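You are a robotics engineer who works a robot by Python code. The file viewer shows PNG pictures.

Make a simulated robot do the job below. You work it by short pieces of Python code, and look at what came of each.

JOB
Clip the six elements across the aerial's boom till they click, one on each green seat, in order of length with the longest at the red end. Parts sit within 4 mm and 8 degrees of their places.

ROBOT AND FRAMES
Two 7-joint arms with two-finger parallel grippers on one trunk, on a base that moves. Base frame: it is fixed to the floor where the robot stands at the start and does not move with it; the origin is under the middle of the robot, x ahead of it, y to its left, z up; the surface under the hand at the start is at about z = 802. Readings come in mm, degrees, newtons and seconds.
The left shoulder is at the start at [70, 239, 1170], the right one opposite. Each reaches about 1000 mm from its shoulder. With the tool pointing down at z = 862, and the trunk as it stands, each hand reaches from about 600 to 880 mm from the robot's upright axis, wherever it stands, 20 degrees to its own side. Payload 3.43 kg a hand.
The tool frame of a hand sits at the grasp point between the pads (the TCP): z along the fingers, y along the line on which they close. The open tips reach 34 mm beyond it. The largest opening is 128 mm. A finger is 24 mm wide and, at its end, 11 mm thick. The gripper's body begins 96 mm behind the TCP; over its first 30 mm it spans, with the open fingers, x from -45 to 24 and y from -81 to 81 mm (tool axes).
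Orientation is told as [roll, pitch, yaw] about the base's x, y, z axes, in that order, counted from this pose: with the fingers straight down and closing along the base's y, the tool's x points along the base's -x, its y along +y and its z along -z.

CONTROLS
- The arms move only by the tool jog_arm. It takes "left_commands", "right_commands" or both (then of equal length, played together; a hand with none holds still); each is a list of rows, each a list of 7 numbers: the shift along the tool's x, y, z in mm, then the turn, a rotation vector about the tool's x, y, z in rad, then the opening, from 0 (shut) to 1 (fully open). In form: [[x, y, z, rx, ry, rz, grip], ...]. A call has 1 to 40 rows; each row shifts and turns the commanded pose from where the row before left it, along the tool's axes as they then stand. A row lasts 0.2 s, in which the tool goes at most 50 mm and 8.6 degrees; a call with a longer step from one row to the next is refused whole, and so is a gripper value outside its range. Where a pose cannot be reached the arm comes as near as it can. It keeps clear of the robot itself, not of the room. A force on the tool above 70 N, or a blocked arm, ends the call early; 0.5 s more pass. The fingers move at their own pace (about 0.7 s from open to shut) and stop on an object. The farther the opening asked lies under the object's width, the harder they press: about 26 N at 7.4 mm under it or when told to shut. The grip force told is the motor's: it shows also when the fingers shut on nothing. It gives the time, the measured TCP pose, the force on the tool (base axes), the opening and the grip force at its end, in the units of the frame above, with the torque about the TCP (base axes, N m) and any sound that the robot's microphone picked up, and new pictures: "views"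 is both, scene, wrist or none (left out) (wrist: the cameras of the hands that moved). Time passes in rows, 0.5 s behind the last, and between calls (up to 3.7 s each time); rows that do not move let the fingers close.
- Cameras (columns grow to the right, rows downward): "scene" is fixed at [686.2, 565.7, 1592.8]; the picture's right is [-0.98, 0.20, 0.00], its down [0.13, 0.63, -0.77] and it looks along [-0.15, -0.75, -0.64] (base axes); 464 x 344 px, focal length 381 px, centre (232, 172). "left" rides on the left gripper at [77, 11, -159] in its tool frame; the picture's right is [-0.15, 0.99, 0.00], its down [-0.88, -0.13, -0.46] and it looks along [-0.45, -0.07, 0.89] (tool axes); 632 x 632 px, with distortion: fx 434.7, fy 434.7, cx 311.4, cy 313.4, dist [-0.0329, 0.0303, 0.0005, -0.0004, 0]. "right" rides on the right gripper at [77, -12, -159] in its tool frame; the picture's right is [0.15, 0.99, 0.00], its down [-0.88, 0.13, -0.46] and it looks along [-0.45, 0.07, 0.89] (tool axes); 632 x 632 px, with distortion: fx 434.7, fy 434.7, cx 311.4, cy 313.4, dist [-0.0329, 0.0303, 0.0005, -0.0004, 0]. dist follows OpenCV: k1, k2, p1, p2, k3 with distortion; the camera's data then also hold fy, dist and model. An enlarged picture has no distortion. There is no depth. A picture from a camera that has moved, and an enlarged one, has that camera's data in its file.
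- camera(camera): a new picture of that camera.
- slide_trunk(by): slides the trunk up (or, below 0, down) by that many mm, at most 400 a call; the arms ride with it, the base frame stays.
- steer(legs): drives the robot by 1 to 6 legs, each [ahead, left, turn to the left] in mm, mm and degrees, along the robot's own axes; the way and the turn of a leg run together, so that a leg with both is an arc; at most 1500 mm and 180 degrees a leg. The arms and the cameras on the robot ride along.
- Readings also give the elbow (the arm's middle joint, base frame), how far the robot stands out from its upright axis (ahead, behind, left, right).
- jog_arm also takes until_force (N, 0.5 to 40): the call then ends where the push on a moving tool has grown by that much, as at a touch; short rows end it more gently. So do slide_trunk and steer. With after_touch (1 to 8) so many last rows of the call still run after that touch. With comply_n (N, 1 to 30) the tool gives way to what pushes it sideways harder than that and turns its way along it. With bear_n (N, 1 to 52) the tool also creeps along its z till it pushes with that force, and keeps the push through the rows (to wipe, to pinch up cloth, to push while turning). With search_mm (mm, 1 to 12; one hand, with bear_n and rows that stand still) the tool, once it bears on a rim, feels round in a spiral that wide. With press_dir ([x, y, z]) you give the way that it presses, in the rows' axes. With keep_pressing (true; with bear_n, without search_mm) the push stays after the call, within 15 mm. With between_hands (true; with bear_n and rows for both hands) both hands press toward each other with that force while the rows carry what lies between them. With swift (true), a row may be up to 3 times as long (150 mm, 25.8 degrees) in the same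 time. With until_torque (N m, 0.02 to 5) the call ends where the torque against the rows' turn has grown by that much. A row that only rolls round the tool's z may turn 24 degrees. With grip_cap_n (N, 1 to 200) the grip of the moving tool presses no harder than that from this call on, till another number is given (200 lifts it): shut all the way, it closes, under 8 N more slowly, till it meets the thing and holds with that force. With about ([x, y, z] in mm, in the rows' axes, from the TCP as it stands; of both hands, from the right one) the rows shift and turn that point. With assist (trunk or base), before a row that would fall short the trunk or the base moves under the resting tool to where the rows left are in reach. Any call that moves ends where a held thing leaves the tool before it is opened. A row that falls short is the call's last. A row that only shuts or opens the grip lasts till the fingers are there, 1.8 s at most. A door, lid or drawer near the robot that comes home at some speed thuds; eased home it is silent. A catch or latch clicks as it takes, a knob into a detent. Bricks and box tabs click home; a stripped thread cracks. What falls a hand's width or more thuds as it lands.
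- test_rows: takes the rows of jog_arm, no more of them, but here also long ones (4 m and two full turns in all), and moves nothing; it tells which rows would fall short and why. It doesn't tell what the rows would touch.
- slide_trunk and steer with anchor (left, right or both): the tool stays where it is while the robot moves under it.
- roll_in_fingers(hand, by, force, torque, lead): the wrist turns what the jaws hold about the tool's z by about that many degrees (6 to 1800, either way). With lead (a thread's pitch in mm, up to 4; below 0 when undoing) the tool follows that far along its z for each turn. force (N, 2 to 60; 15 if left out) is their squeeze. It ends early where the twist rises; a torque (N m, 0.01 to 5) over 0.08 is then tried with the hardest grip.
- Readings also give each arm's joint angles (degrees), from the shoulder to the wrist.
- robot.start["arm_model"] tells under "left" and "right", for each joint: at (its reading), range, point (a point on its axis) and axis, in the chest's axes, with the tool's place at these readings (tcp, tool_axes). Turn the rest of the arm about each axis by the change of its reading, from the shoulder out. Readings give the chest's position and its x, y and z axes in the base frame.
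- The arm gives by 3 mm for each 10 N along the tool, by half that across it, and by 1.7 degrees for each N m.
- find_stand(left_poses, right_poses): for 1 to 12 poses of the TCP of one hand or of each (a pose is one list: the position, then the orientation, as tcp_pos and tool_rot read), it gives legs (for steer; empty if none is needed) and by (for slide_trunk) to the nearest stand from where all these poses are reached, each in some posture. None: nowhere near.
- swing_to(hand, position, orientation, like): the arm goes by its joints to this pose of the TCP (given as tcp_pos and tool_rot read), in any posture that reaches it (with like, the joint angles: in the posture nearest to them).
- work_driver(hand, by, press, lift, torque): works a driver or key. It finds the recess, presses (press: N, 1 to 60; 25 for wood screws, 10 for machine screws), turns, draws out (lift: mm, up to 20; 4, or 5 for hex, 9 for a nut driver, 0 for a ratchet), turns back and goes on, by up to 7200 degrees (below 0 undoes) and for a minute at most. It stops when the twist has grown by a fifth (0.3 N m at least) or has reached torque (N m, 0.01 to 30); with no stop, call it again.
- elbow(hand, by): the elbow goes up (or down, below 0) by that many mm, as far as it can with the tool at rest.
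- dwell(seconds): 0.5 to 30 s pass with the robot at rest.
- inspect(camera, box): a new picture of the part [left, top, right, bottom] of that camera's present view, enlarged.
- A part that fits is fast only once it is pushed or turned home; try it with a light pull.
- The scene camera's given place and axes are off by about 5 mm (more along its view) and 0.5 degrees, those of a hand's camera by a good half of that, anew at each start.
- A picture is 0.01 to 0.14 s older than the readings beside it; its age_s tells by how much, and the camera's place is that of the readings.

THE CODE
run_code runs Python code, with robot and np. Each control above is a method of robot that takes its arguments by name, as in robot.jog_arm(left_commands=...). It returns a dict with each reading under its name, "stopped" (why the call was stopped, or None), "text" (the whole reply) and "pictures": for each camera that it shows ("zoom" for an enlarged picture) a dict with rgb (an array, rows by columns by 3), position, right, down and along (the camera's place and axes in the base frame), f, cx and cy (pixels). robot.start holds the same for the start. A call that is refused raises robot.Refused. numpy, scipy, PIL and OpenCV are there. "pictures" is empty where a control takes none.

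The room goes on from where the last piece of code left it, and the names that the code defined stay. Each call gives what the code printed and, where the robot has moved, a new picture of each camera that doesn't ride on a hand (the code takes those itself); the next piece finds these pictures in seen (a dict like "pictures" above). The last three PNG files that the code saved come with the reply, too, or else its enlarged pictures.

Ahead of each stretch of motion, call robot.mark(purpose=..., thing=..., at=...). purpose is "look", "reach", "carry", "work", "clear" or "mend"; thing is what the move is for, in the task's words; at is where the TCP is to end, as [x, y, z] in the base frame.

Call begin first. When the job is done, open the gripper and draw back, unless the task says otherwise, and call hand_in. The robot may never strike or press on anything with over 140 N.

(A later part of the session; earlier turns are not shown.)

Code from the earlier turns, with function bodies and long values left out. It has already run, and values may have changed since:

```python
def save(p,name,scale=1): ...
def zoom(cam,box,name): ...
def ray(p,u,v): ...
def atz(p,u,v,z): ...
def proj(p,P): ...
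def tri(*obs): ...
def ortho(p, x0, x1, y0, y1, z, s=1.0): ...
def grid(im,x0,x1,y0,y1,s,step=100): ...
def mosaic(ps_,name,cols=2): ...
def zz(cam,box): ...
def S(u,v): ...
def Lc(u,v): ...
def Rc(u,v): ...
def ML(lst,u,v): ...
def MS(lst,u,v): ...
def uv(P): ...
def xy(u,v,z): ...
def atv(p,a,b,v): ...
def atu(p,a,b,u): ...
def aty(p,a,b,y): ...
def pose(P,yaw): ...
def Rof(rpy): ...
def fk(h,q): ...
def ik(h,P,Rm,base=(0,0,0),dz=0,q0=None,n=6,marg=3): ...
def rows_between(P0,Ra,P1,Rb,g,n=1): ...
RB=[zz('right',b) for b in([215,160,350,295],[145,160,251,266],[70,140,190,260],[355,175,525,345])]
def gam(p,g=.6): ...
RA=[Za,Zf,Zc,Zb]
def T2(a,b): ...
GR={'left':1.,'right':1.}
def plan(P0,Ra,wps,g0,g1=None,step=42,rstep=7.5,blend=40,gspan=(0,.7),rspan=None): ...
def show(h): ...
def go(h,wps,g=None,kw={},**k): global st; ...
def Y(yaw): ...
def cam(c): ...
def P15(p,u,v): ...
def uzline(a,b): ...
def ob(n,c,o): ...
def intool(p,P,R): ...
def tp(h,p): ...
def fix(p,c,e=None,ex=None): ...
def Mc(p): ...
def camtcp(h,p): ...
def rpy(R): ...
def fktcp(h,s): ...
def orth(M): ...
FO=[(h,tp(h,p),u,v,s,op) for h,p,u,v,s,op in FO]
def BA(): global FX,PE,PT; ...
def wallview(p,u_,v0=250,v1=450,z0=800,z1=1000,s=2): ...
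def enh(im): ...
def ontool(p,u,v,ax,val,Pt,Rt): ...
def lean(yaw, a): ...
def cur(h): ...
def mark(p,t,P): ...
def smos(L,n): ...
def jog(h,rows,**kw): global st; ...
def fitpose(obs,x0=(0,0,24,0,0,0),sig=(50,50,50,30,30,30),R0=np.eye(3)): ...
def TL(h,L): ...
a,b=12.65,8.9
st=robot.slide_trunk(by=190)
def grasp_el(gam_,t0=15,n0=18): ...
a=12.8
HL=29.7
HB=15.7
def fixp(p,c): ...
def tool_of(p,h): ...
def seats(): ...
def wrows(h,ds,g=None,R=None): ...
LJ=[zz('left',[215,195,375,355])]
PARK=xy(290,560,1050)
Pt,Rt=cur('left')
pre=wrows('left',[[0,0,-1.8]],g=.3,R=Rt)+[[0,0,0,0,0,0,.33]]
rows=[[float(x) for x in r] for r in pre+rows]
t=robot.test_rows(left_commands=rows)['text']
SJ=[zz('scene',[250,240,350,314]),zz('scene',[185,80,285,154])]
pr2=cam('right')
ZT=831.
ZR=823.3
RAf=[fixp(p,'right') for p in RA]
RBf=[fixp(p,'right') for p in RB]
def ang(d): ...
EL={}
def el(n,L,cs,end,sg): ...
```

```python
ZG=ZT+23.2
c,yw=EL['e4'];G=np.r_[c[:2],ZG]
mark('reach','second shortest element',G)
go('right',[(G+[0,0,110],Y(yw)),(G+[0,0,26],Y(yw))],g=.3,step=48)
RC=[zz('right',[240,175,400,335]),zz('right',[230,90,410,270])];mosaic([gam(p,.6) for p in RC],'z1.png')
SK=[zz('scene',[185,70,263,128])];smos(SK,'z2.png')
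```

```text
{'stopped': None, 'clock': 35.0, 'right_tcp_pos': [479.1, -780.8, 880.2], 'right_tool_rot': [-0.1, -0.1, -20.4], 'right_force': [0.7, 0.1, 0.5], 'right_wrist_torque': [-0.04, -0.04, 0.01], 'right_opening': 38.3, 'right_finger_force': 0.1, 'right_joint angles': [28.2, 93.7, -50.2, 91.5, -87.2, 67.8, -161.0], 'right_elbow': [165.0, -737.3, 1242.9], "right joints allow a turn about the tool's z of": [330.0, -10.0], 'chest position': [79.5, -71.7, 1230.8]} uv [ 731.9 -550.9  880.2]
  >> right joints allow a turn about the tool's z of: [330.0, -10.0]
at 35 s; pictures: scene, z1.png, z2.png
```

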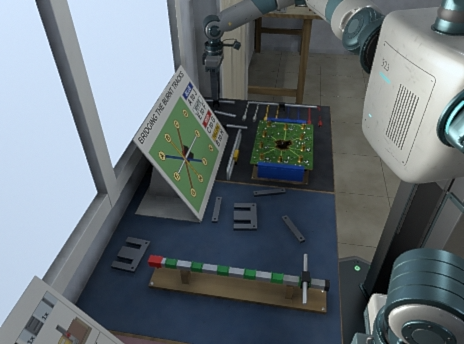

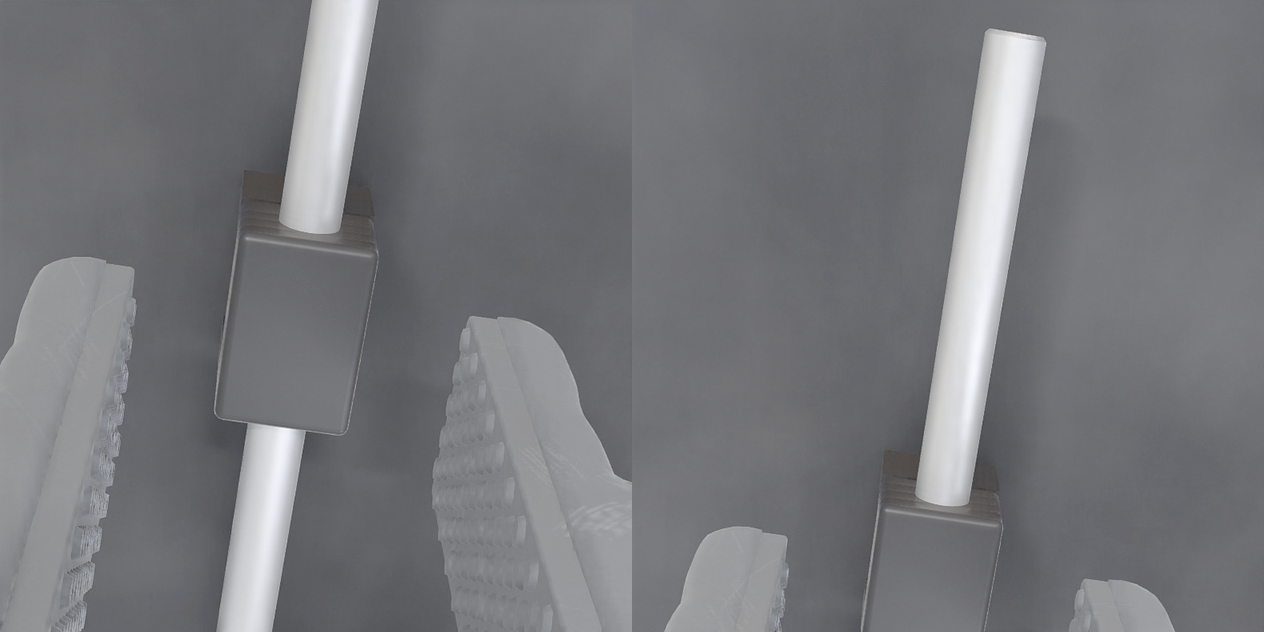

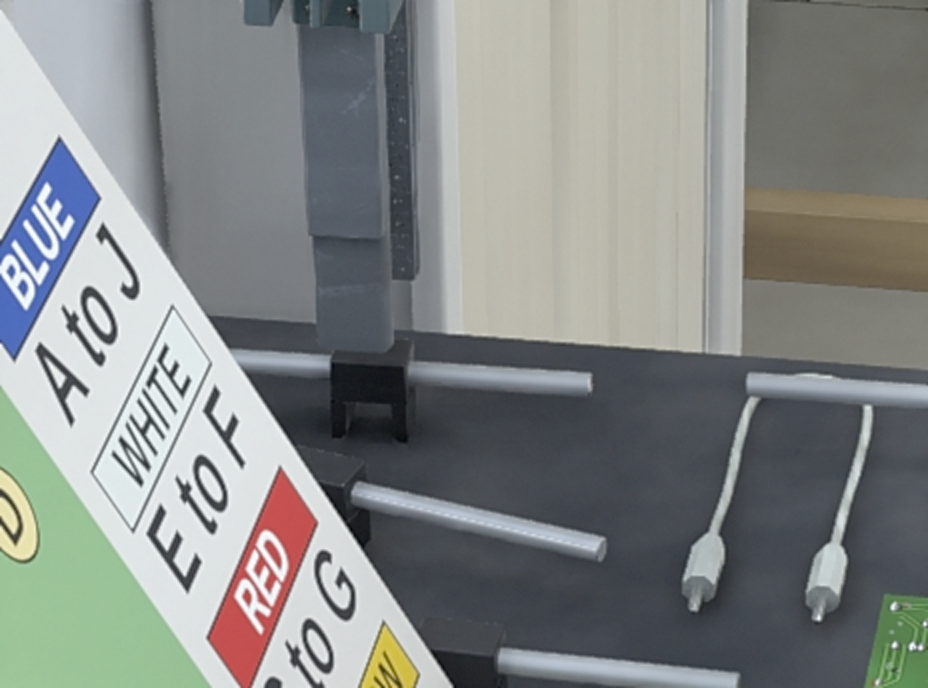

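```python
for n,q in[('e4c1',(238,229)),('e4c2',(380,249)),('e4c3',(347,436)),('e4c4',(213,418)),('e4foot',(371,187)),('e4n',(1016,37)),('tipC',(134,267))]: ob(n,'right',ML(RC,*q))
ob('tipC','scene',MS(SK,412,279));ob('e4foot','scene',MS(SK,406,442));ob('e4c2','scene',MS(SK,406,366));ob('e4c3','scene',MS(SK,330,363));ob('e4c1','scene',MS(SK,414,340))
FO+=[('right',tp('right',RC[0]),134,267,-1,38.3),('right',tp('right',RC[0]),470,315,1,38.3)]
BA();SEAT=seats()
Pt,Rt=tool_of(fixp(RC[0],'right'),'right')
c=np.mean([PT['e4c%d'%i] for i in(1,2,3,4)],0)
print('top',uv(c),Rt.T@(c-Pt),'tip',Rt.T@(PT['tipC']-Pt),'end',Rt.T@(PT['e4n']-Pt),'foot',Rt.T@(PT['e4foot']-Pt),Pt)
Lt=TL('right',RC)
fitpose([((a,-b,0),*ML(Lt,238,229)),((a,b,0),*ML(Lt,380,249)),((-a,b,0),*ML(Lt,347,436)),((-a,-b,0),*ML(Lt,213,418)),((a,b,HL),*ML(Lt,371,187)),((a,-b,HL),*ML(Lt,245,169)),((74.6,0,7.7),*ML(Lt,1016,37))],x0=(0,0,49,0,0,0),sig=(9,9,9,.3,.3,9))
```

```text
left [2.92, 2.21, -2.91, 0.02, 0.26, 0.15]
right [-0.73, 1.51, 0.2, -0.04, 0.01, 0.04]
scene [1.04, 0.03, 7.26, -0.28, -0.14, 0.53]
finger [10.9  0.8] cost 99.49570705659869 dof 212
seat fit [[59.84, 0.14, 0.09], [363.87, 271.7, 876.34]]
top [ 730.4 -549.   830.8] [-0.1  0.8 49.8] tip [ 11.4 -20.   33.5] end [74.1  1.1 57.3] foot [13.  10.  78.3] [ 477.9 -779.1  880.7]
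pose [-0.4  0.9 50.5 -0.2 -0.   0.2] sd [0.2 0.1 0.5 0.2 0.2 0.2] res [2, 2, -1, 2, -1, -1, 1, -2, -2, 1, 0, 1, 0, -2]
at 35 s; pictures: none, as the robot has not moved
```

```python
jog('right',[[-.15,.45,10,0,0,0,.28],[-.15,.45,11,0,0,0,.25],[0,0,6.2,0,0,0,.22],[0,0,0,0,0,0,.22],[0,0,0,0,0,0,0]])
RD=[zz('right',[240,175,400,335])]
mark('carry','second shortest element',SEAT[1]+[0,0,HB+23])
jog('right',[[0,0,-5,0,0,0,0],[0,0,-10,0,0,0,0]])
RD+=[zz('right',[240,175,400,335])];mosaic([gam(p,.6) for p in RD],'z1.png')
SL=[zz('scene',[185,70,263,128])];smos(SL,'z2.png')
```

```text
{'stopped': None, 'clock': 36.5, 'right_tcp_pos': [477.8, -779.1, 856.0], 'right_tool_rot': [-0.1, 0.1, -20.3], 'right_force': [0.0, -0.1, 0.2], 'right_mean force': [0.07, -0.19, -0.3], 'right_wrist_torque': [-0.03, -0.02, -0.02], 'right_opening': 16.8, 'right_finger_force': 26.5, 'right_joint angles': [26.9, 91.9, -51.2, 90.2, -88.4, 65.8, -160.9], 'right_elbow': [170.3, -738.2, 1230.0], "right joints allow a turn about the tool's z of": [330.0, -10.0], 'chest position': [79.5, -71.8, 1230.7]} uv [ 730.1 -549.8  856. ]
  >> right joints allow a turn about the tool's z of: [330.0, -10.0]
{'stopped': None, 'clock': 37.4, 'right_tcp_pos': [478.1, -780.0, 870.4], 'right_tool_rot': [-0.1, 0.1, -20.3], 'right_force': [-0.9, 0.0, -0.6], 'right_wrist_torque': [-0.02, -0.01, 0.02], 'right_opening': 16.8, 'right_finger_force': 25.7, 'right_joint angles': [27.4, 93.0, -50.5, 91.1, -87.7, 66.9, -160.9], 'right_elbow': [168.0, -740.3, 1239.2], "right joints allow a turn about the tool's z of": [330.0, -10.0], 'chest position': [79.4, -71.6, 1230.7]} uv [ 730.7 -550.5  870.4]
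  >> right joints allow a turn about the tool's z of: [330.0, -10.0]
at 37 s; pictures: scene, z1.png, z2.png
```

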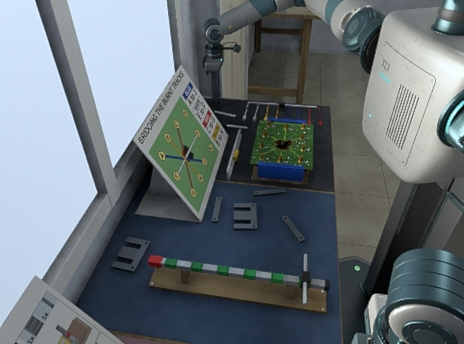

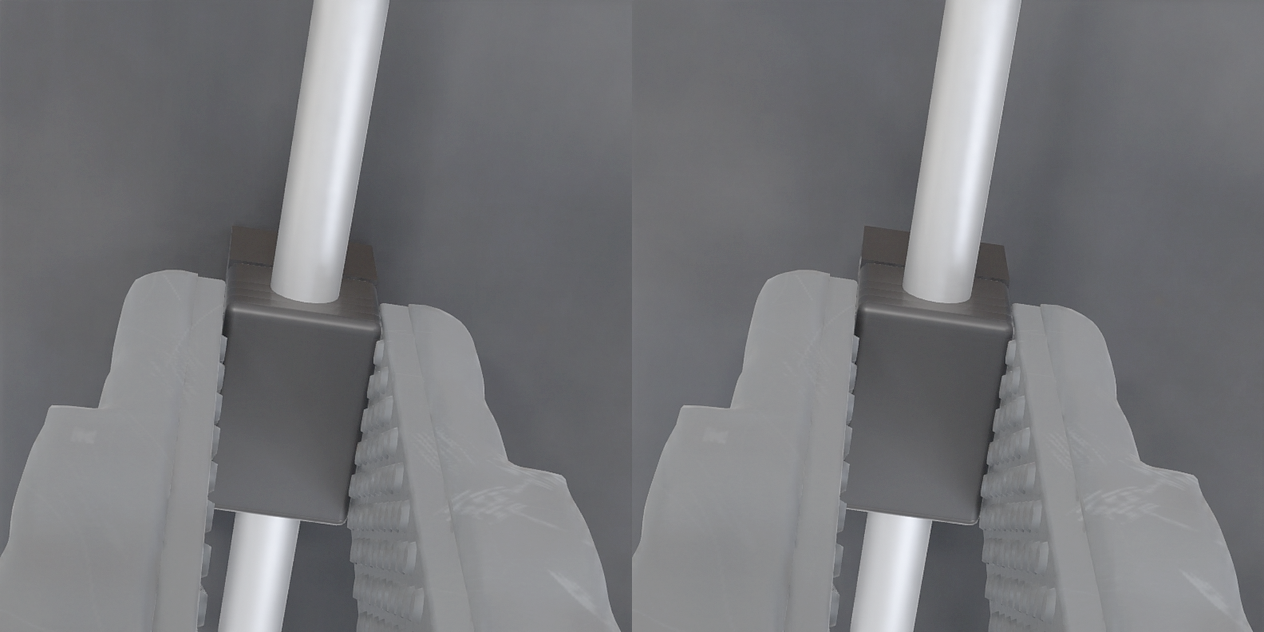

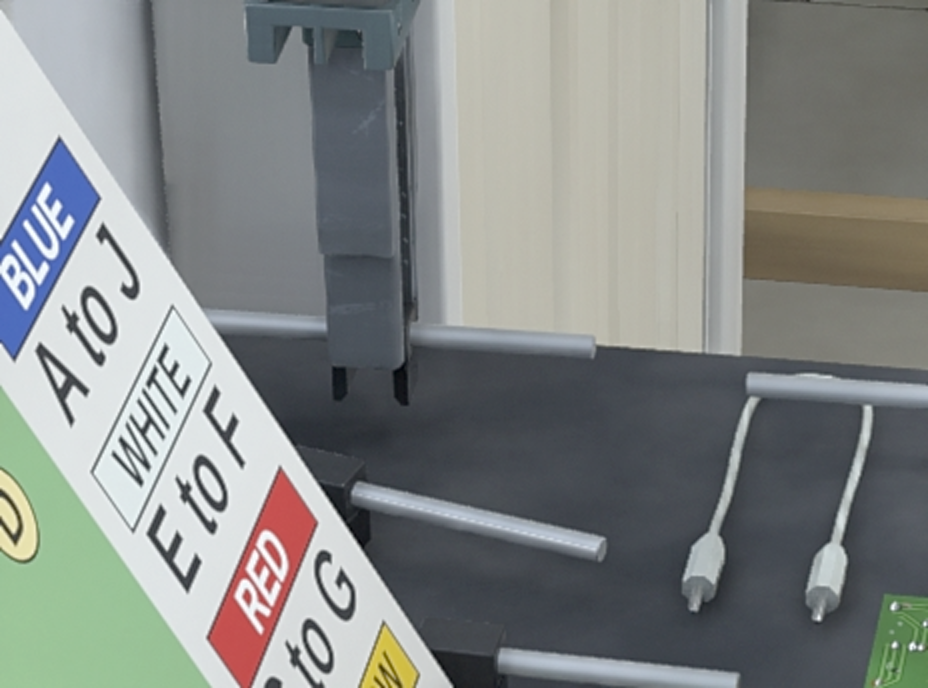

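```python
YR=-111.35
Lt=TL('right',RD)
H2=fitpose([((a,-b,0),*ML(Lt,855,305)),((a,b,0),*ML(Lt,1014,329)),((-a,b,0),*ML(Lt,978,526)),((a,b,HL),*ML(Lt,1004,245)),((a,-b,HL),*ML(Lt,865,225))],x0=(0,0,24,0,0,0),sig=(9,9,2,.3,.3,.5))
def hover(i,zt=24,up=22): return SEAT[i]+[0,0,HB+zt+up]
go('right',[(xy(715,-540,950),Y(-25)),(xy(625,-340,972),Y(-62)),(xy(600,-60,975),Y(-92)),(hover(1)+[0,0,37],Y(YR)),(hover(1),Y(YR))],blend=70)
RE_=[zz('right',[240,175,400,335]),zz('right',[130,90,510,400])];mosaic([gam(p,.7) for p in RE_],'z1.png')
SM=[zz('scene',[240,235,318,293])];smos(SM,'z2.png')
LK=[zz('left',[0,320,130,450])];mosaic(LK,'z3.png',1)
```

```text
pose [-0.7 -0.1 22.9 -0.2  0.4 -0.1] sd [0.3 0.1 0.9 0.2 0.2 0.3] res [2, 0, 0, -3, -1, 1, -1, 1, 0, 1]
{'stopped': None, 'clock': 43.9, 'right_tcp_pos': [497.9, 94.8, 938.9], 'right_tool_rot': [0.0, 0.0, -111.8], 'right_force': [-0.8, 0.1, -0.5], 'right_wrist_torque': [0.01, -0.02, -0.01], 'right_opening': 16.8, 'right_finger_force': 26.0, 'right_joint angles': [80.5, -5.4, -89.4, 102.4, -99.2, 93.4, 39.3], 'right_elbow': [565.4, -240.4, 1161.7], "right joints allow a turn about the tool's z of": [140.0, -210.0], 'chest position': [81.0, -67.0, 1231.3]} uv [428.5 270.7 938.9]
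  >> right joints allow a turn about the tool's z of: [140.0, -210.0]
at 44 s; pictures: scene, z1.png, z2.png, z3.png
```

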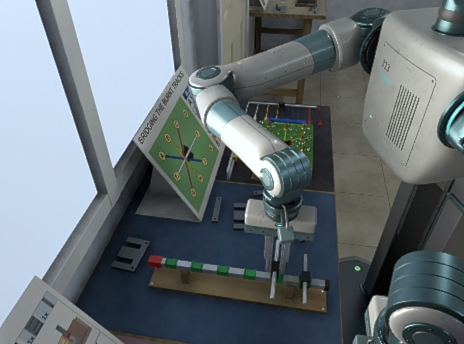

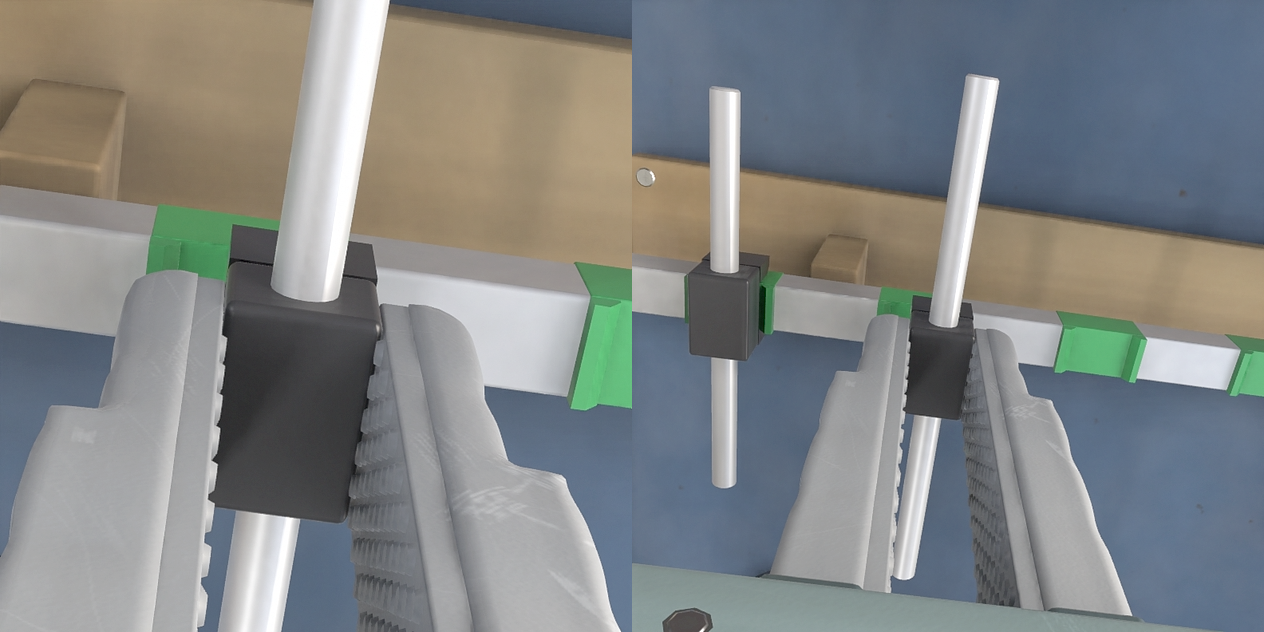

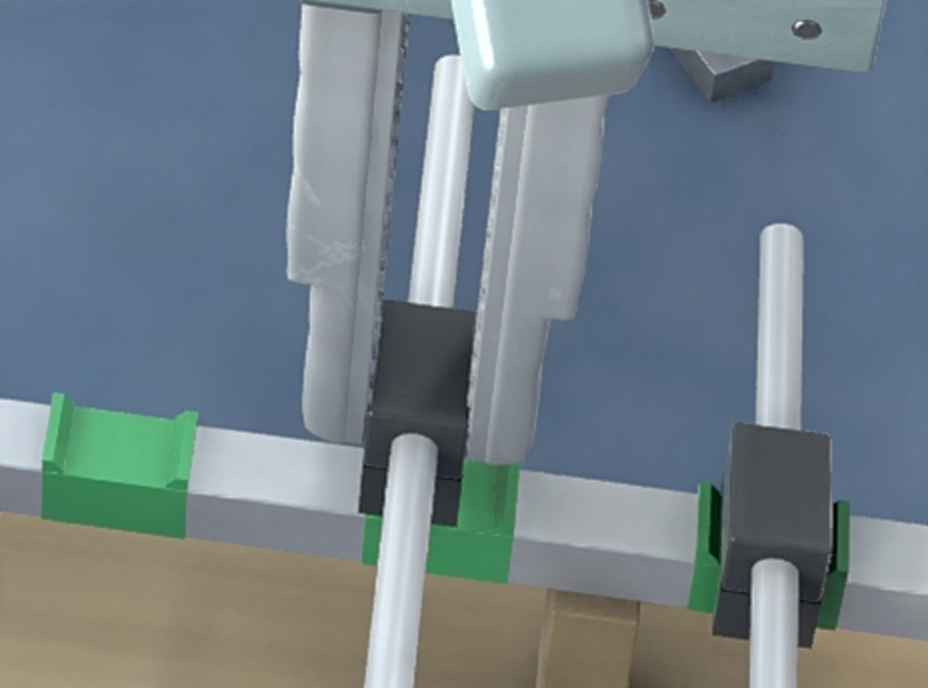

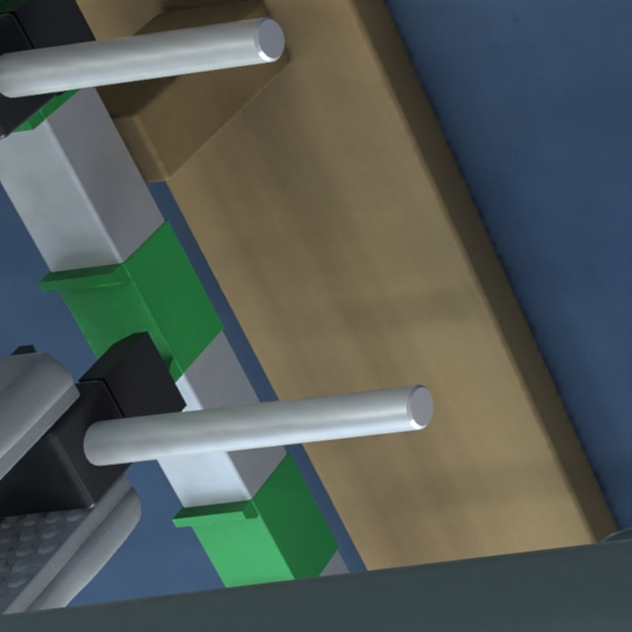

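```python
for n,r_,s_,l_ in[('h2a',(233,225),(456,526),(146,331)),('h2b',(372,245),(360,511),(185,405)),('h2e',(983,77),None,(420,407)),('h2c',(229,261),(461,478),(104,380)),('p1e',(725,89),None,(269,40)),('3n+',(598,303),None,(243,510)),('3n-',(571,409),None,(172,518)),('2n-',None,None,(39,281)),('3f+',(1146,339),None,None),('3f-',(1135,382),None,None),('b2',(159,205),(508,583),(166,221)),('b3',(574,262),(185,538),(288,453)),('screw3',(646,177),None,None)]:
    if r_:ob(n,'right',ML(RE_,*r_))
    if s_:ob(n,'scene',MS(SM,*s_))
    if l_:ob(n,'left',ML(LK,*l_))
ob('p1e','scene',MS(SJ,509,594))
BA();SEAT=seats()
Pt,Rt=tool_of(fixp(RE_[0],'right'),'right');print(uv(Pt),rpy(Rt))
for n in('h2a','h2b','h2c','h2e','b2','b3','p1e'):print(n,uv(PT[n]),Rt.T@(PT[n]-Pt))
B=(PT['h2a']+PT['h2b'])/2-Rt@[a,0,HL-HB];print(uv(B),uv(SEAT[1]-B))
```

```text
left [2.86, 1.61, -3.25, -0.01, 0.25, 0.17]
right [-0.64, 0.86, 0.37, -0.04, 0.04, -0.01]
scene [2.18, -0.38, 6.34, -0.3, -0.16, 0.55]
finger [11.5  0.8] cost 122.18035675491967 dof 247
seat fit [[59.92, 0.13, 0.1], [362.98, 271.56, 876.03]]
[428.4 272.4 939.1] [-0.01, -0.11, -111.78]
h2a [419.6 285.  885.4] [12.7 -8.8 53.7]
h2b [437.5 285.  885.7] [12.7  9.1 53.4]
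h2c [419.7 285.  899.9] [12.7 -8.7 39.2]
h2e [429.  346.9 907.5] [74.7  0.3 31.5]
b2 [409.2 279.4 861.8] [  7.1 -19.2  77.4]
b3 [469.1 279.5 861.8] [ 7.5 40.7 77.3]
p1e [362.3 334.1 884.8] [ 61.5 -66.4  54.2]
[428.5 272.2 899.6] [ -5.6  -0.5 -23.4]
at 44 s; pictures: none, as the robot has not moved
```

```python
def press(name,du,dv,dz,dyaw=0.):
    h='right';Pt,Rt=cur(h);mark('work',name,Pt+xy(du,dv,dz))
    rest=-dz+6.5-5;n=int(np.ceil((rest-7.5)/4.8))
    rows=wrows(h,[xy(du*.6,dv*.6,-2),xy(du*.4,dv*.4,-3)]+[[0,0,-(rest-7.5)/n]]*n+[[0,0,-2.5]]*3,R=Rt)
    rows[0][5]=-np.radians(dyaw)
    jog(h,rows,until_force=26);print('went',uv(cur(h)[0]-Pt))
    ok='snap' in str(st.get('heard')) or 'click' in str(st.get('heard'))
    if ok:
        up=max(st[h+'_force'][2],0)*.3+1.8
        if st['stopped']:print('stopped by force');return ok
        jog(h,[[0,0,-up*.6,0,0,0,0],[0,0,-up*.4,0,0,0,0],[0]*7,[0]*7]);print('went',uv(cur(h)[0]-Pt))
    return ok
press('second shortest element',-5.6,-.5,-23.4,.4)
RF=[zz('right',[240,175,400,335])];mosaic([gam(p,.7) for p in RF],'z1.png',1)
SN=[zz('scene',[240,245,318,303])];smos(SN,'z2.png')
```

```text
{'stopped': None, 'clock': 46.0, 'right_tcp_pos': [493.3, 96.8, 915.3], 'right_tool_rot': [0.1, -0.1, -111.3], 'right_force': [3.2, -5.4, 17.8], 'right_wrist_torque': [-0.12, -0.02, 0.03], 'right_opening': 16.8, 'right_finger_force': 25.9, 'right_joint angles': [78.6, -5.9, -91.5, 101.8, -101.3, 92.2, 39.0], 'right_elbow': [560.5, -233.5, 1149.5], "right joints allow a turn about the tool's z of": [140.0, -210.0], 'chest position': [80.3, -69.2, 1230.0], 'heard': 'snap'} uv [423.5 270.9 915.3]
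  >> right joints allow a turn about the tool's z of: [140.0, -210.0]
  >> heard: snap
went [ -4.8   0.5 -24.2]
{'stopped': None, 'clock': 46.9, 'right_tcp_pos': [493.3, 96.9, 915.3], 'right_tool_rot': [0.1, -0.2, -111.3], 'right_force': [2.1, -5.0, 1.1], 'right_mean force': [1.74, -4.66, 2.16], 'right_wrist_torque': [-0.03, -0.07, -0.03], 'right_opening': 16.8, 'right_finger_force': 25.6, 'right_joint angles': [78.8, -5.9, -91.5, 102.1, -101.3, 92.2, 39.2], 'right_elbow': [560.3, -232.2, 1146.1], "right joints allow a turn about the tool's z of": [140.0, -210.0], 'chest position': [81.6, -67.3, 1232.3]} uv [423.5 271.  915.3]
  >> right joints allow a turn about the tool's z of: [140.0, -210.0]
went [ -4.9   0.5 -24.1]
at 47 s; pictures: scene, z1.png, z2.png
```

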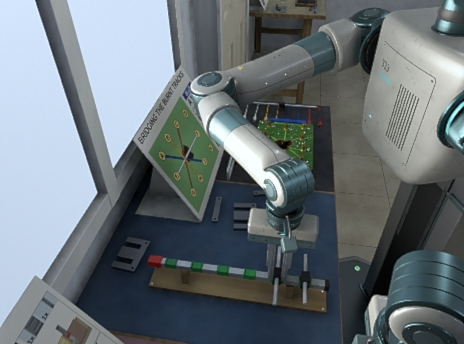

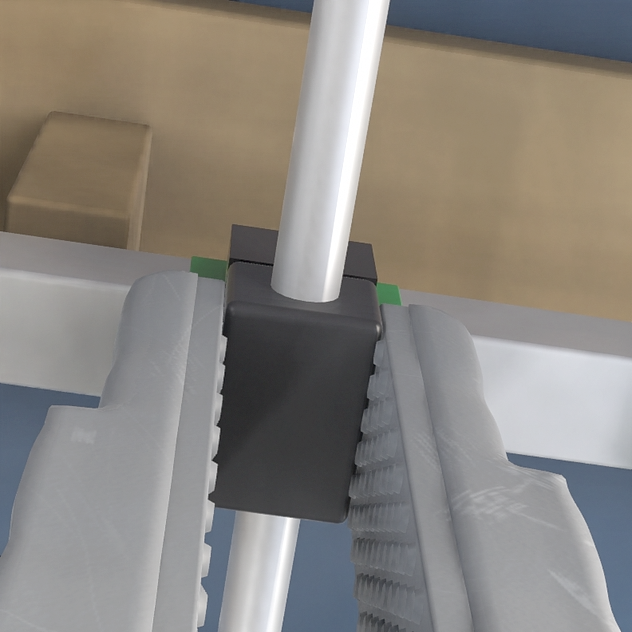

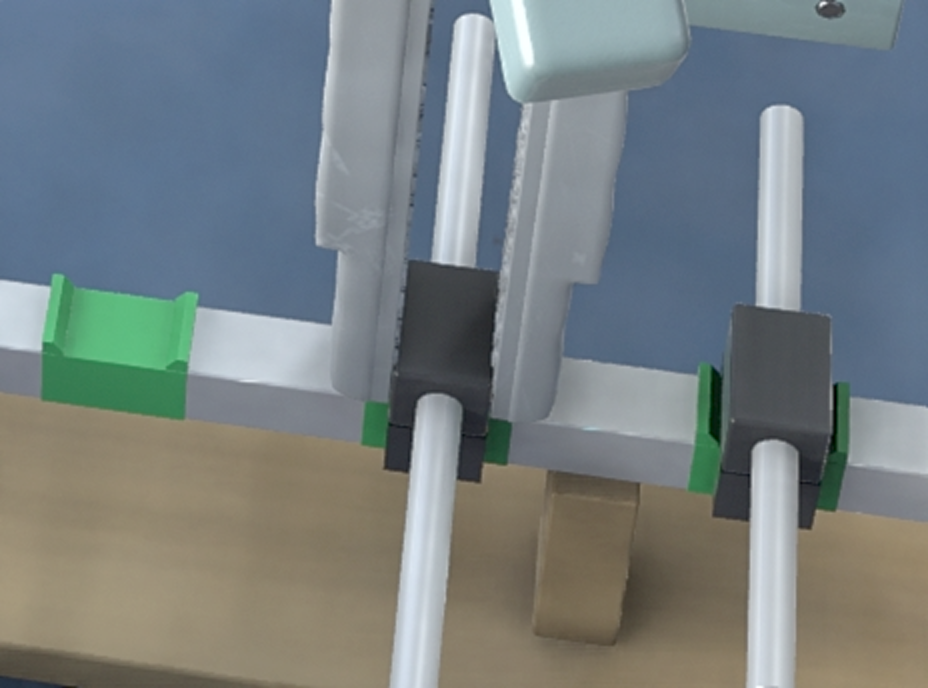

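```python
jog('right',[[0,0,-3,0,0,0,0],[0]*7,[0]*7])
print('sign edge',uv(PT['sign']))
def leave(name,wps,g,nxt=None,at=None):
    h='right';Pt,Rt=cur(h)
    pre=[[0,0,1.5,0,0,0,g]]
    rows=pre+plan(Pt,Rt,[(Pt+[0,0,58],Rt)]+wps,g,g,blend=60,step=46)
    rows=[[float(x) for x in r] for r in rows]
    t=robot.test_rows(right_commands=rows)['text']
    if 'every row' not in t: raise RuntimeError(t)
    if nxt: mark('reach',nxt,at)
    else: mark('clear',name,wps[-1][0])
    jog(h,rows)
if st['right_mean force'][2]<-2.5:
    c,yw=EL['e3'];G=np.r_[c[:2],ZG]
    leave('second shortest element',[(xy(600,-60,965),Y(-88)),(xy(625,-335,955),Y(-42)),(G+xy(-4,-2,62),Y(yw)),(G+xy(0,-1,26),Y(yw))],.25,'third shortest element',G)
    RG_=[zz('right',[240,175,400,335]),zz('right',[220,60,520,360])];mosaic([gam(p,.6) for p in RG_],'z1.png')
    SO=[zz('scene',[185,80,263,138]),zz('scene',[240,240,330,307])];smos(SO,'z2.png')
```

```text
{'stopped': None, 'clock': 47.6, 'right_tcp_pos': [493.3, 96.9, 915.3], 'right_tool_rot': [0.1, -0.2, -111.3], 'right_force': [2.2, -3.7, -6.6], 'right_mean force': [1.93, -3.28, -5.96], 'right_wrist_torque': [-0.03, -0.09, 0.04], 'right_opening': 16.8, 'right_finger_force': 25.6, 'right_joint angles': [78.8, -5.9, -91.5, 102.2, -101.3, 92.2, 39.3], 'right_elbow': [560.3, -232.2, 1146.1], "right joints allow a turn about the tool's z of": [140.0, -210.0], 'chest position': [82.1, -66.8, 1232.3]} uv [423.5 271.  915.3]
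  >> right joints allow a turn about the tool's z of: [140.0, -210.0]
sign edge [ 643.6 -340.3  807.4]
{'stopped': None, 'clock': 53.3, 'right_tcp_pos': [482.0, -599.3, 880.9], 'right_tool_rot': [0.2, 0.0, -23.5], 'right_force': [0.0, -0.5, -0.6], 'right_wrist_torque': [0.05, 0.04, 0.01], 'right_opening': 31.9, 'right_finger_force': 0.1, 'right_joint angles': [68.6, 88.7, -87.5, 118.4, -99.6, 73.4, -125.5], 'right_elbow': [187.4, -737.8, 1216.1], "right joints allow a turn about the tool's z of": [290.0, -40.0], 'chest position': [79.9, -69.7, 1230.8]} uv [ 668.1 -380.9  880.9]
  >> right joints allow a turn about the tool's z of: [290.0, -40.0]
at 53 s; pictures: scene, z1.png, z2.png
```

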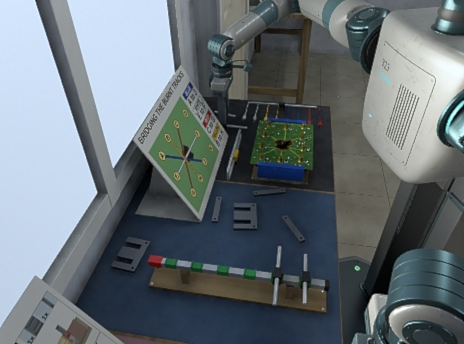

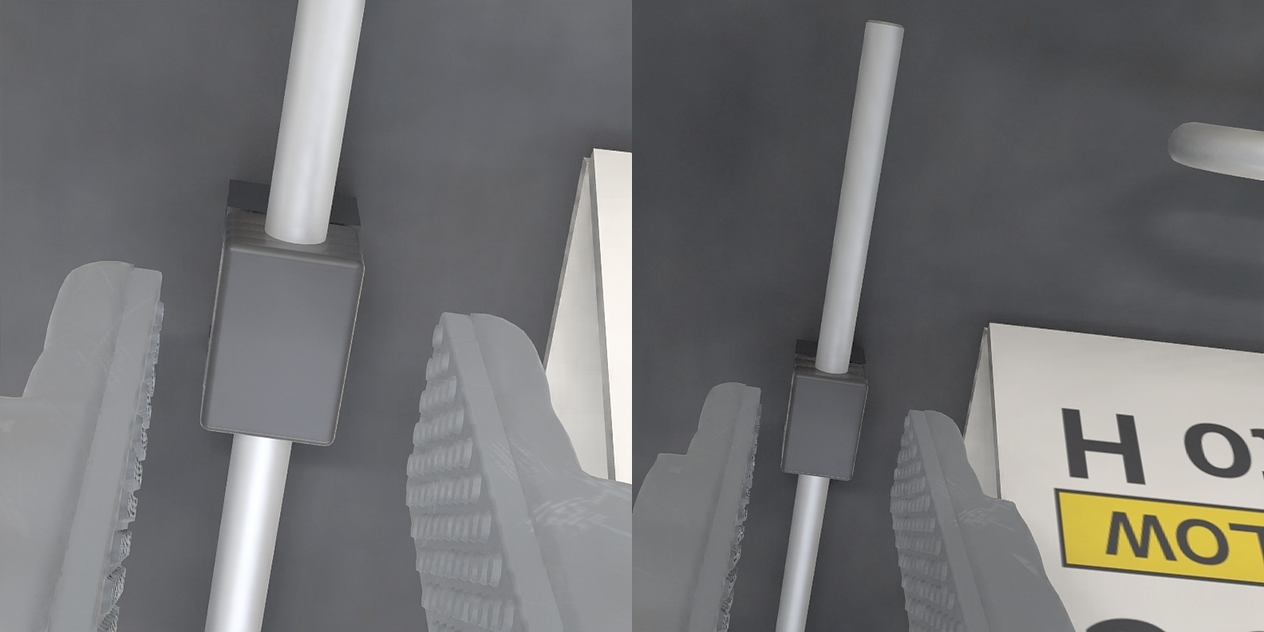

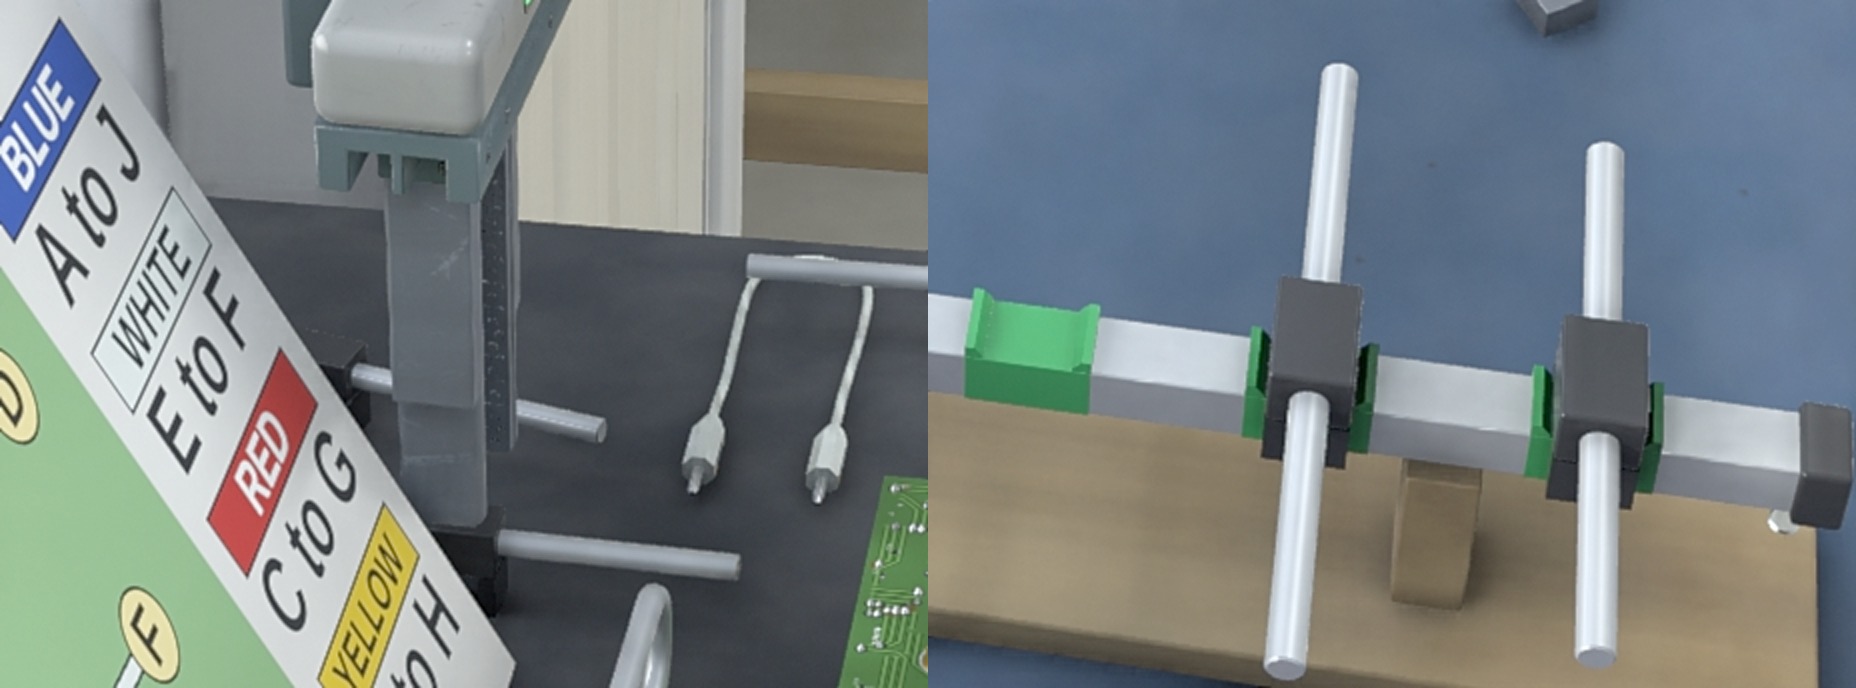

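```python
def locate(L,c1,c2,c3,c4,fp,fm,end,half):
    Lt=TL('right',L);zt=cur('right')[0][2]-ZT
    return fitpose([((a,-b,0),*ML(Lt,*c1)),((a,b,0),*ML(Lt,*c2)),((-a,b,0),*ML(Lt,*c3)),((-a,-b,0),*ML(Lt,*c4)),((a,b,HL),*ML(Lt,*fp)),((a,-b,HL),*ML(Lt,*fm)),((half,0,7.7),*ML(Lt,*end))],x0=(0,0,zt,0,0,0),sig=(9,9,1,.3,.3,9))
def grip(X,zt=23):
    g=GR['right'];dz=X[2]-zt;dx,dy=X[0]+.1,X[1];rz=np.radians(X[5])
    jog('right',[[dx/2,dy/2,dz*.37,0,0,rz,g],[dx/2,dy/2,dz*.4,0,0,0,(g+.22)/2],[0,0,dz*.23,0,0,0,.22],[0,0,0,0,0,0,.22],[0]*7])
    return st['stopped'] is None and 14<st['right_opening']<24
X=locate(RG_,(225,241),(366,261),(335,446),(199,428),(357,198),(230,179),(885,24),87)
if abs(X[0])<4 and abs(X[1])<4 and grip(X):
    RH0=zz('right',[240,175,400,335])
    Pt,Rt=cur('right');mark('carry','third shortest element',hover(2,24,0));H=hover(2)+xy(-3,0,0)
    go('right',[(Pt+xy(-2,-2,70),Rt),(xy(618,-345,972),Y(-52)),(xy(600,-60,975),Y(-92)),(H+[0,0,37],Y(YR)),(H,Y(YR))],blend=70)
    RI=[zz('right',[240,175,400,335]),zz('right',[130,50,510,400]),RH0];mosaic([gam(p,.7) for p in RI],'z1.png',3)
    SP=[zz('scene',[210,230,288,288])];smos(SP,'z2.png')
    LL=[zz('left',[0,350,130,480])];mosaic(LL,'z3.png',1)
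```

```text
pose [-0.9 -0.6 48.9  0.  -0.1  0. ] sd [0.2 0.1 0.5 0.2 0.2 0.2] res [1, 1, 0, 0, -2, 0, 1, 0, -1, -1, 1, 0, 0, -1]
{'stopped': None, 'clock': 54.7, 'right_tcp_pos': [483.0, -600.4, 852.4], 'right_tool_rot': [0.2, 0.1, -23.5], 'right_force': [-1.3, 0.1, 1.0], 'right_mean force': [-0.43, -0.19, 0.25], 'right_wrist_torque': [0.01, 0.04, 0.02], 'right_opening': 16.5, 'right_finger_force': 26.2, 'right_joint angles': [66.0, 87.2, -88.9, 116.4, -101.5, 70.0, -125.3], 'right_elbow': [194.9, -738.3, 1211.4], "right joints allow a turn about the tool's z of": [290.0, -40.0], 'chest position': [79.9, -69.6, 1230.8]} uv [ 669.4 -381.6  852.4]
  >> right joints allow a turn about the tool's z of: [290.0, -40.0]
{'stopped': None, 'clock': 60.8, 'right_tcp_pos': [547.7, 75.1, 939.7], 'right_tool_rot': [-0.1, 0.1, -111.5], 'right_force': [0.6, 0.1, 0.0], 'right_wrist_torque': [0.01, 0.0, -0.04], 'right_opening': 16.5, 'right_finger_force': 25.9, 'right_joint angles': [81.3, -1.6, -88.7, 98.4, -98.5, 92.5, 31.2], 'right_elbow': [569.7, -268.9, 1165.7], "right joints allow a turn about the tool's z of": [140.0, -200.0], 'chest position': [81.8, -68.0, 1229.6]} uv [482.1 270.6 939.7]
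  >> right joints allow a turn about the tool's z of: [140.0, -200.0]
at 61 s; pictures: scene, z1.png, z2.png, z3.png
```

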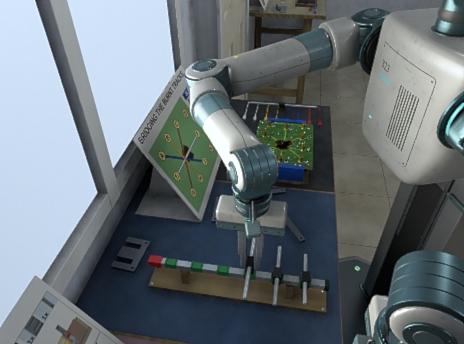

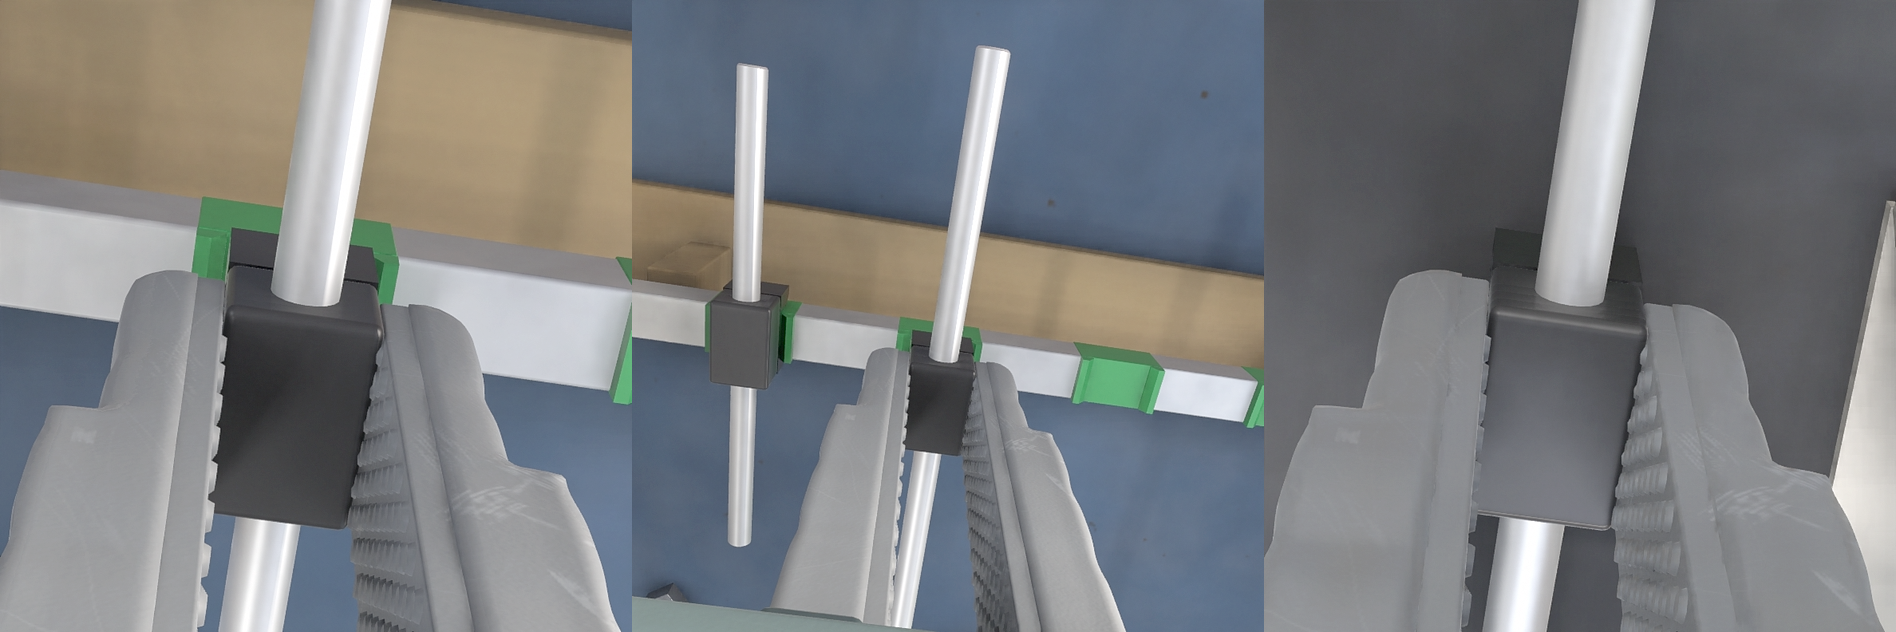

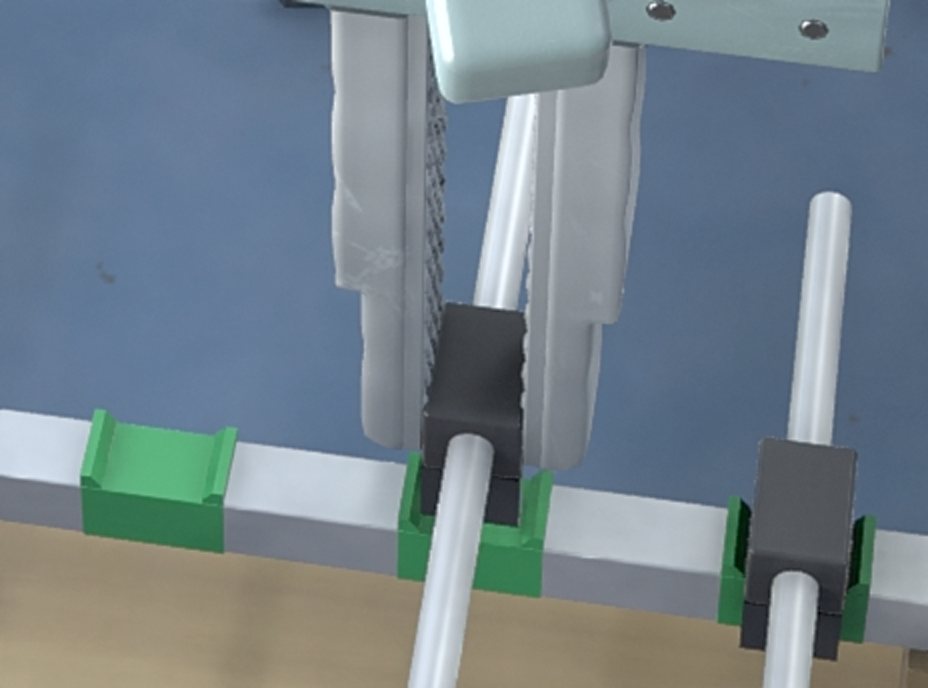

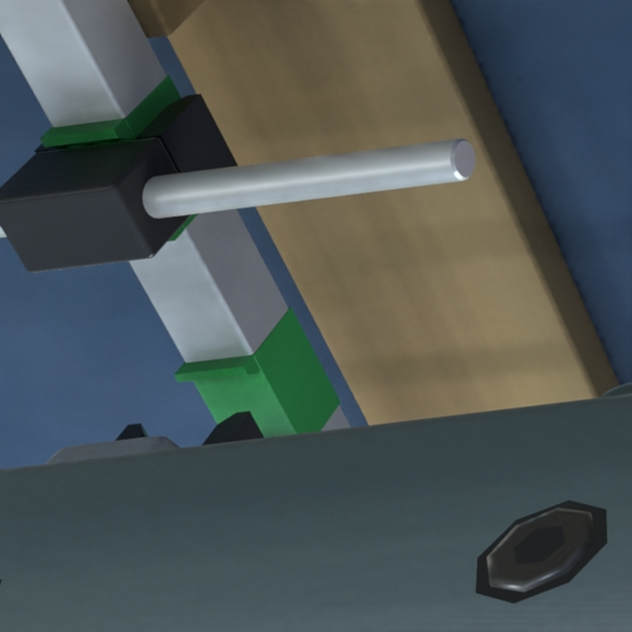

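```python
def offs(Lr,Ls,fr,sr,fs,ss):
    Pt,Rt=cur('right');p=fix(tp('right',Lr[0]),'right');I=np.eye(3);z0=np.zeros(3)
    f=np.mean([ontool(p,*q,2,53.5,z0,I) for q in fr],0);s=np.mean([ontool(p,*q,2,Pt[2]-861.8,z0,I) for q in sr],0)
    d=uv(Rt@(s-f))+[0,5,0];print('hand cam',d,'tcp',uv(Pt),rpy(Rt))
    q=fix(Ls[0],'scene');f=np.mean([atz(q,u/2,v/2,Pt[2]-53.5) for u,v in fs],0);s=np.mean([atz(q,u/2,v/2,861.8) for u,v in ss],0);d2=uv(s-f)+[0,5,0];print('scene',d2)
    return d
d=offs(RI,SP,[(233,228),(372,248)],[(202,196),(391,224)],[(516,525),(420,513)],[(542,597),(398,578)])
print(uv(tri((fix(RI[0],'right'),233,228),(fix(SP[0],'scene'),258,262.5),(fixp(LL[0],'left'),248,411))[0]),uv(PT['b3']))
```

```text
hand cam [ -0.1   1.5 -24.8] tcp [481.8 271.  940.1] [-0.13, 0.07, -111.44]
scene [ -0.5   2.6 -24.8]
[473.2 284.1 889.5] [469.1 279.5 861.8]
at 61 s; pictures: none, as the robot has not moved
```

```python
def press(name,du,dv,dz,dyaw=0.):
    h='right';Pt,Rt=cur(h);mark('work',name,Pt+xy(du,dv,dz))
    rest=-dz+7.5-8;n=int(np.ceil((rest-7.5)/4.8))
    rows=wrows(h,[xy(du*.7,dv*.7,-4),xy(du*.3,dv*.3,-4)]+[[0,0,-(rest-7.5)/n]]*n+[[0,0,-2.5]]*3,R=Rt)
    rows[0][5]=-np.radians(dyaw)
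    jog(h,rows,until_force=32);print('went',uv(cur(h)[0]-Pt))
    ok='snap' in str(st.get('heard')) or 'click' in str(st.get('heard'))
    if not ok or st['stopped']:return False
    up=max(st[h+'_force'][2],0)*.42+2.6
    jog(h,[[0,0,-up*.6,0,0,0,0],[0,0,-up*.4,0,0,0,0],[0]*7,[0]*7]);print('went',uv(cur(h)[0]-Pt))
    return st['right_force'][2]<-2.5
ok=press('third shortest element',-.2,.9,-25.2);print(ok)
if ok:
    c,yw=EL['e6'];G=np.r_[c[:2],ZG]
    leave('',[(xy(600,-60,965),Y(-92)),(xy(630,-350,960),Y(-60)),(G+xy(-5,0,70),Y(yw)),(G+xy(0,0,26),Y(yw))],.27,'third longest element',G)
    RJ=[zz('right',[240,175,400,335]),zz('right',[200,30,500,330])];mosaic([gam(p,.6) for p in RJ],'z1.png')
SQ=[zz('scene',[185,75,263,133]),zz('scene',[215,230,330,315])];smos(SQ,'z2.png')
```

```text
{'stopped': None, 'clock': 62.8, 'right_tcp_pos': [548.0, 76.7, 915.0], 'right_tool_rot': [0.1, 0.0, -111.5], 'right_force': [1.3, -2.9, 16.0], 'right_wrist_torque': [-0.06, 0.11, 0.05], 'right_opening': 17.1, 'right_finger_force': 26.1, 'right_joint angles': [79.4, -1.9, -90.6, 97.4, -100.8, 91.0, 30.7], 'right_elbow': [567.2, -265.9, 1152.4], "right joints allow a turn about the tool's z of": [150.0, -200.0], 'chest position': [80.8, -68.9, 1229.7]} uv [481.8 272.2 915. ]
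  >> right joints allow a turn about the tool's z of: [150.0, -200.0]
went [ -0.5   1.2 -24.8]
False
at 63 s; pictures: scene, z2.png
```

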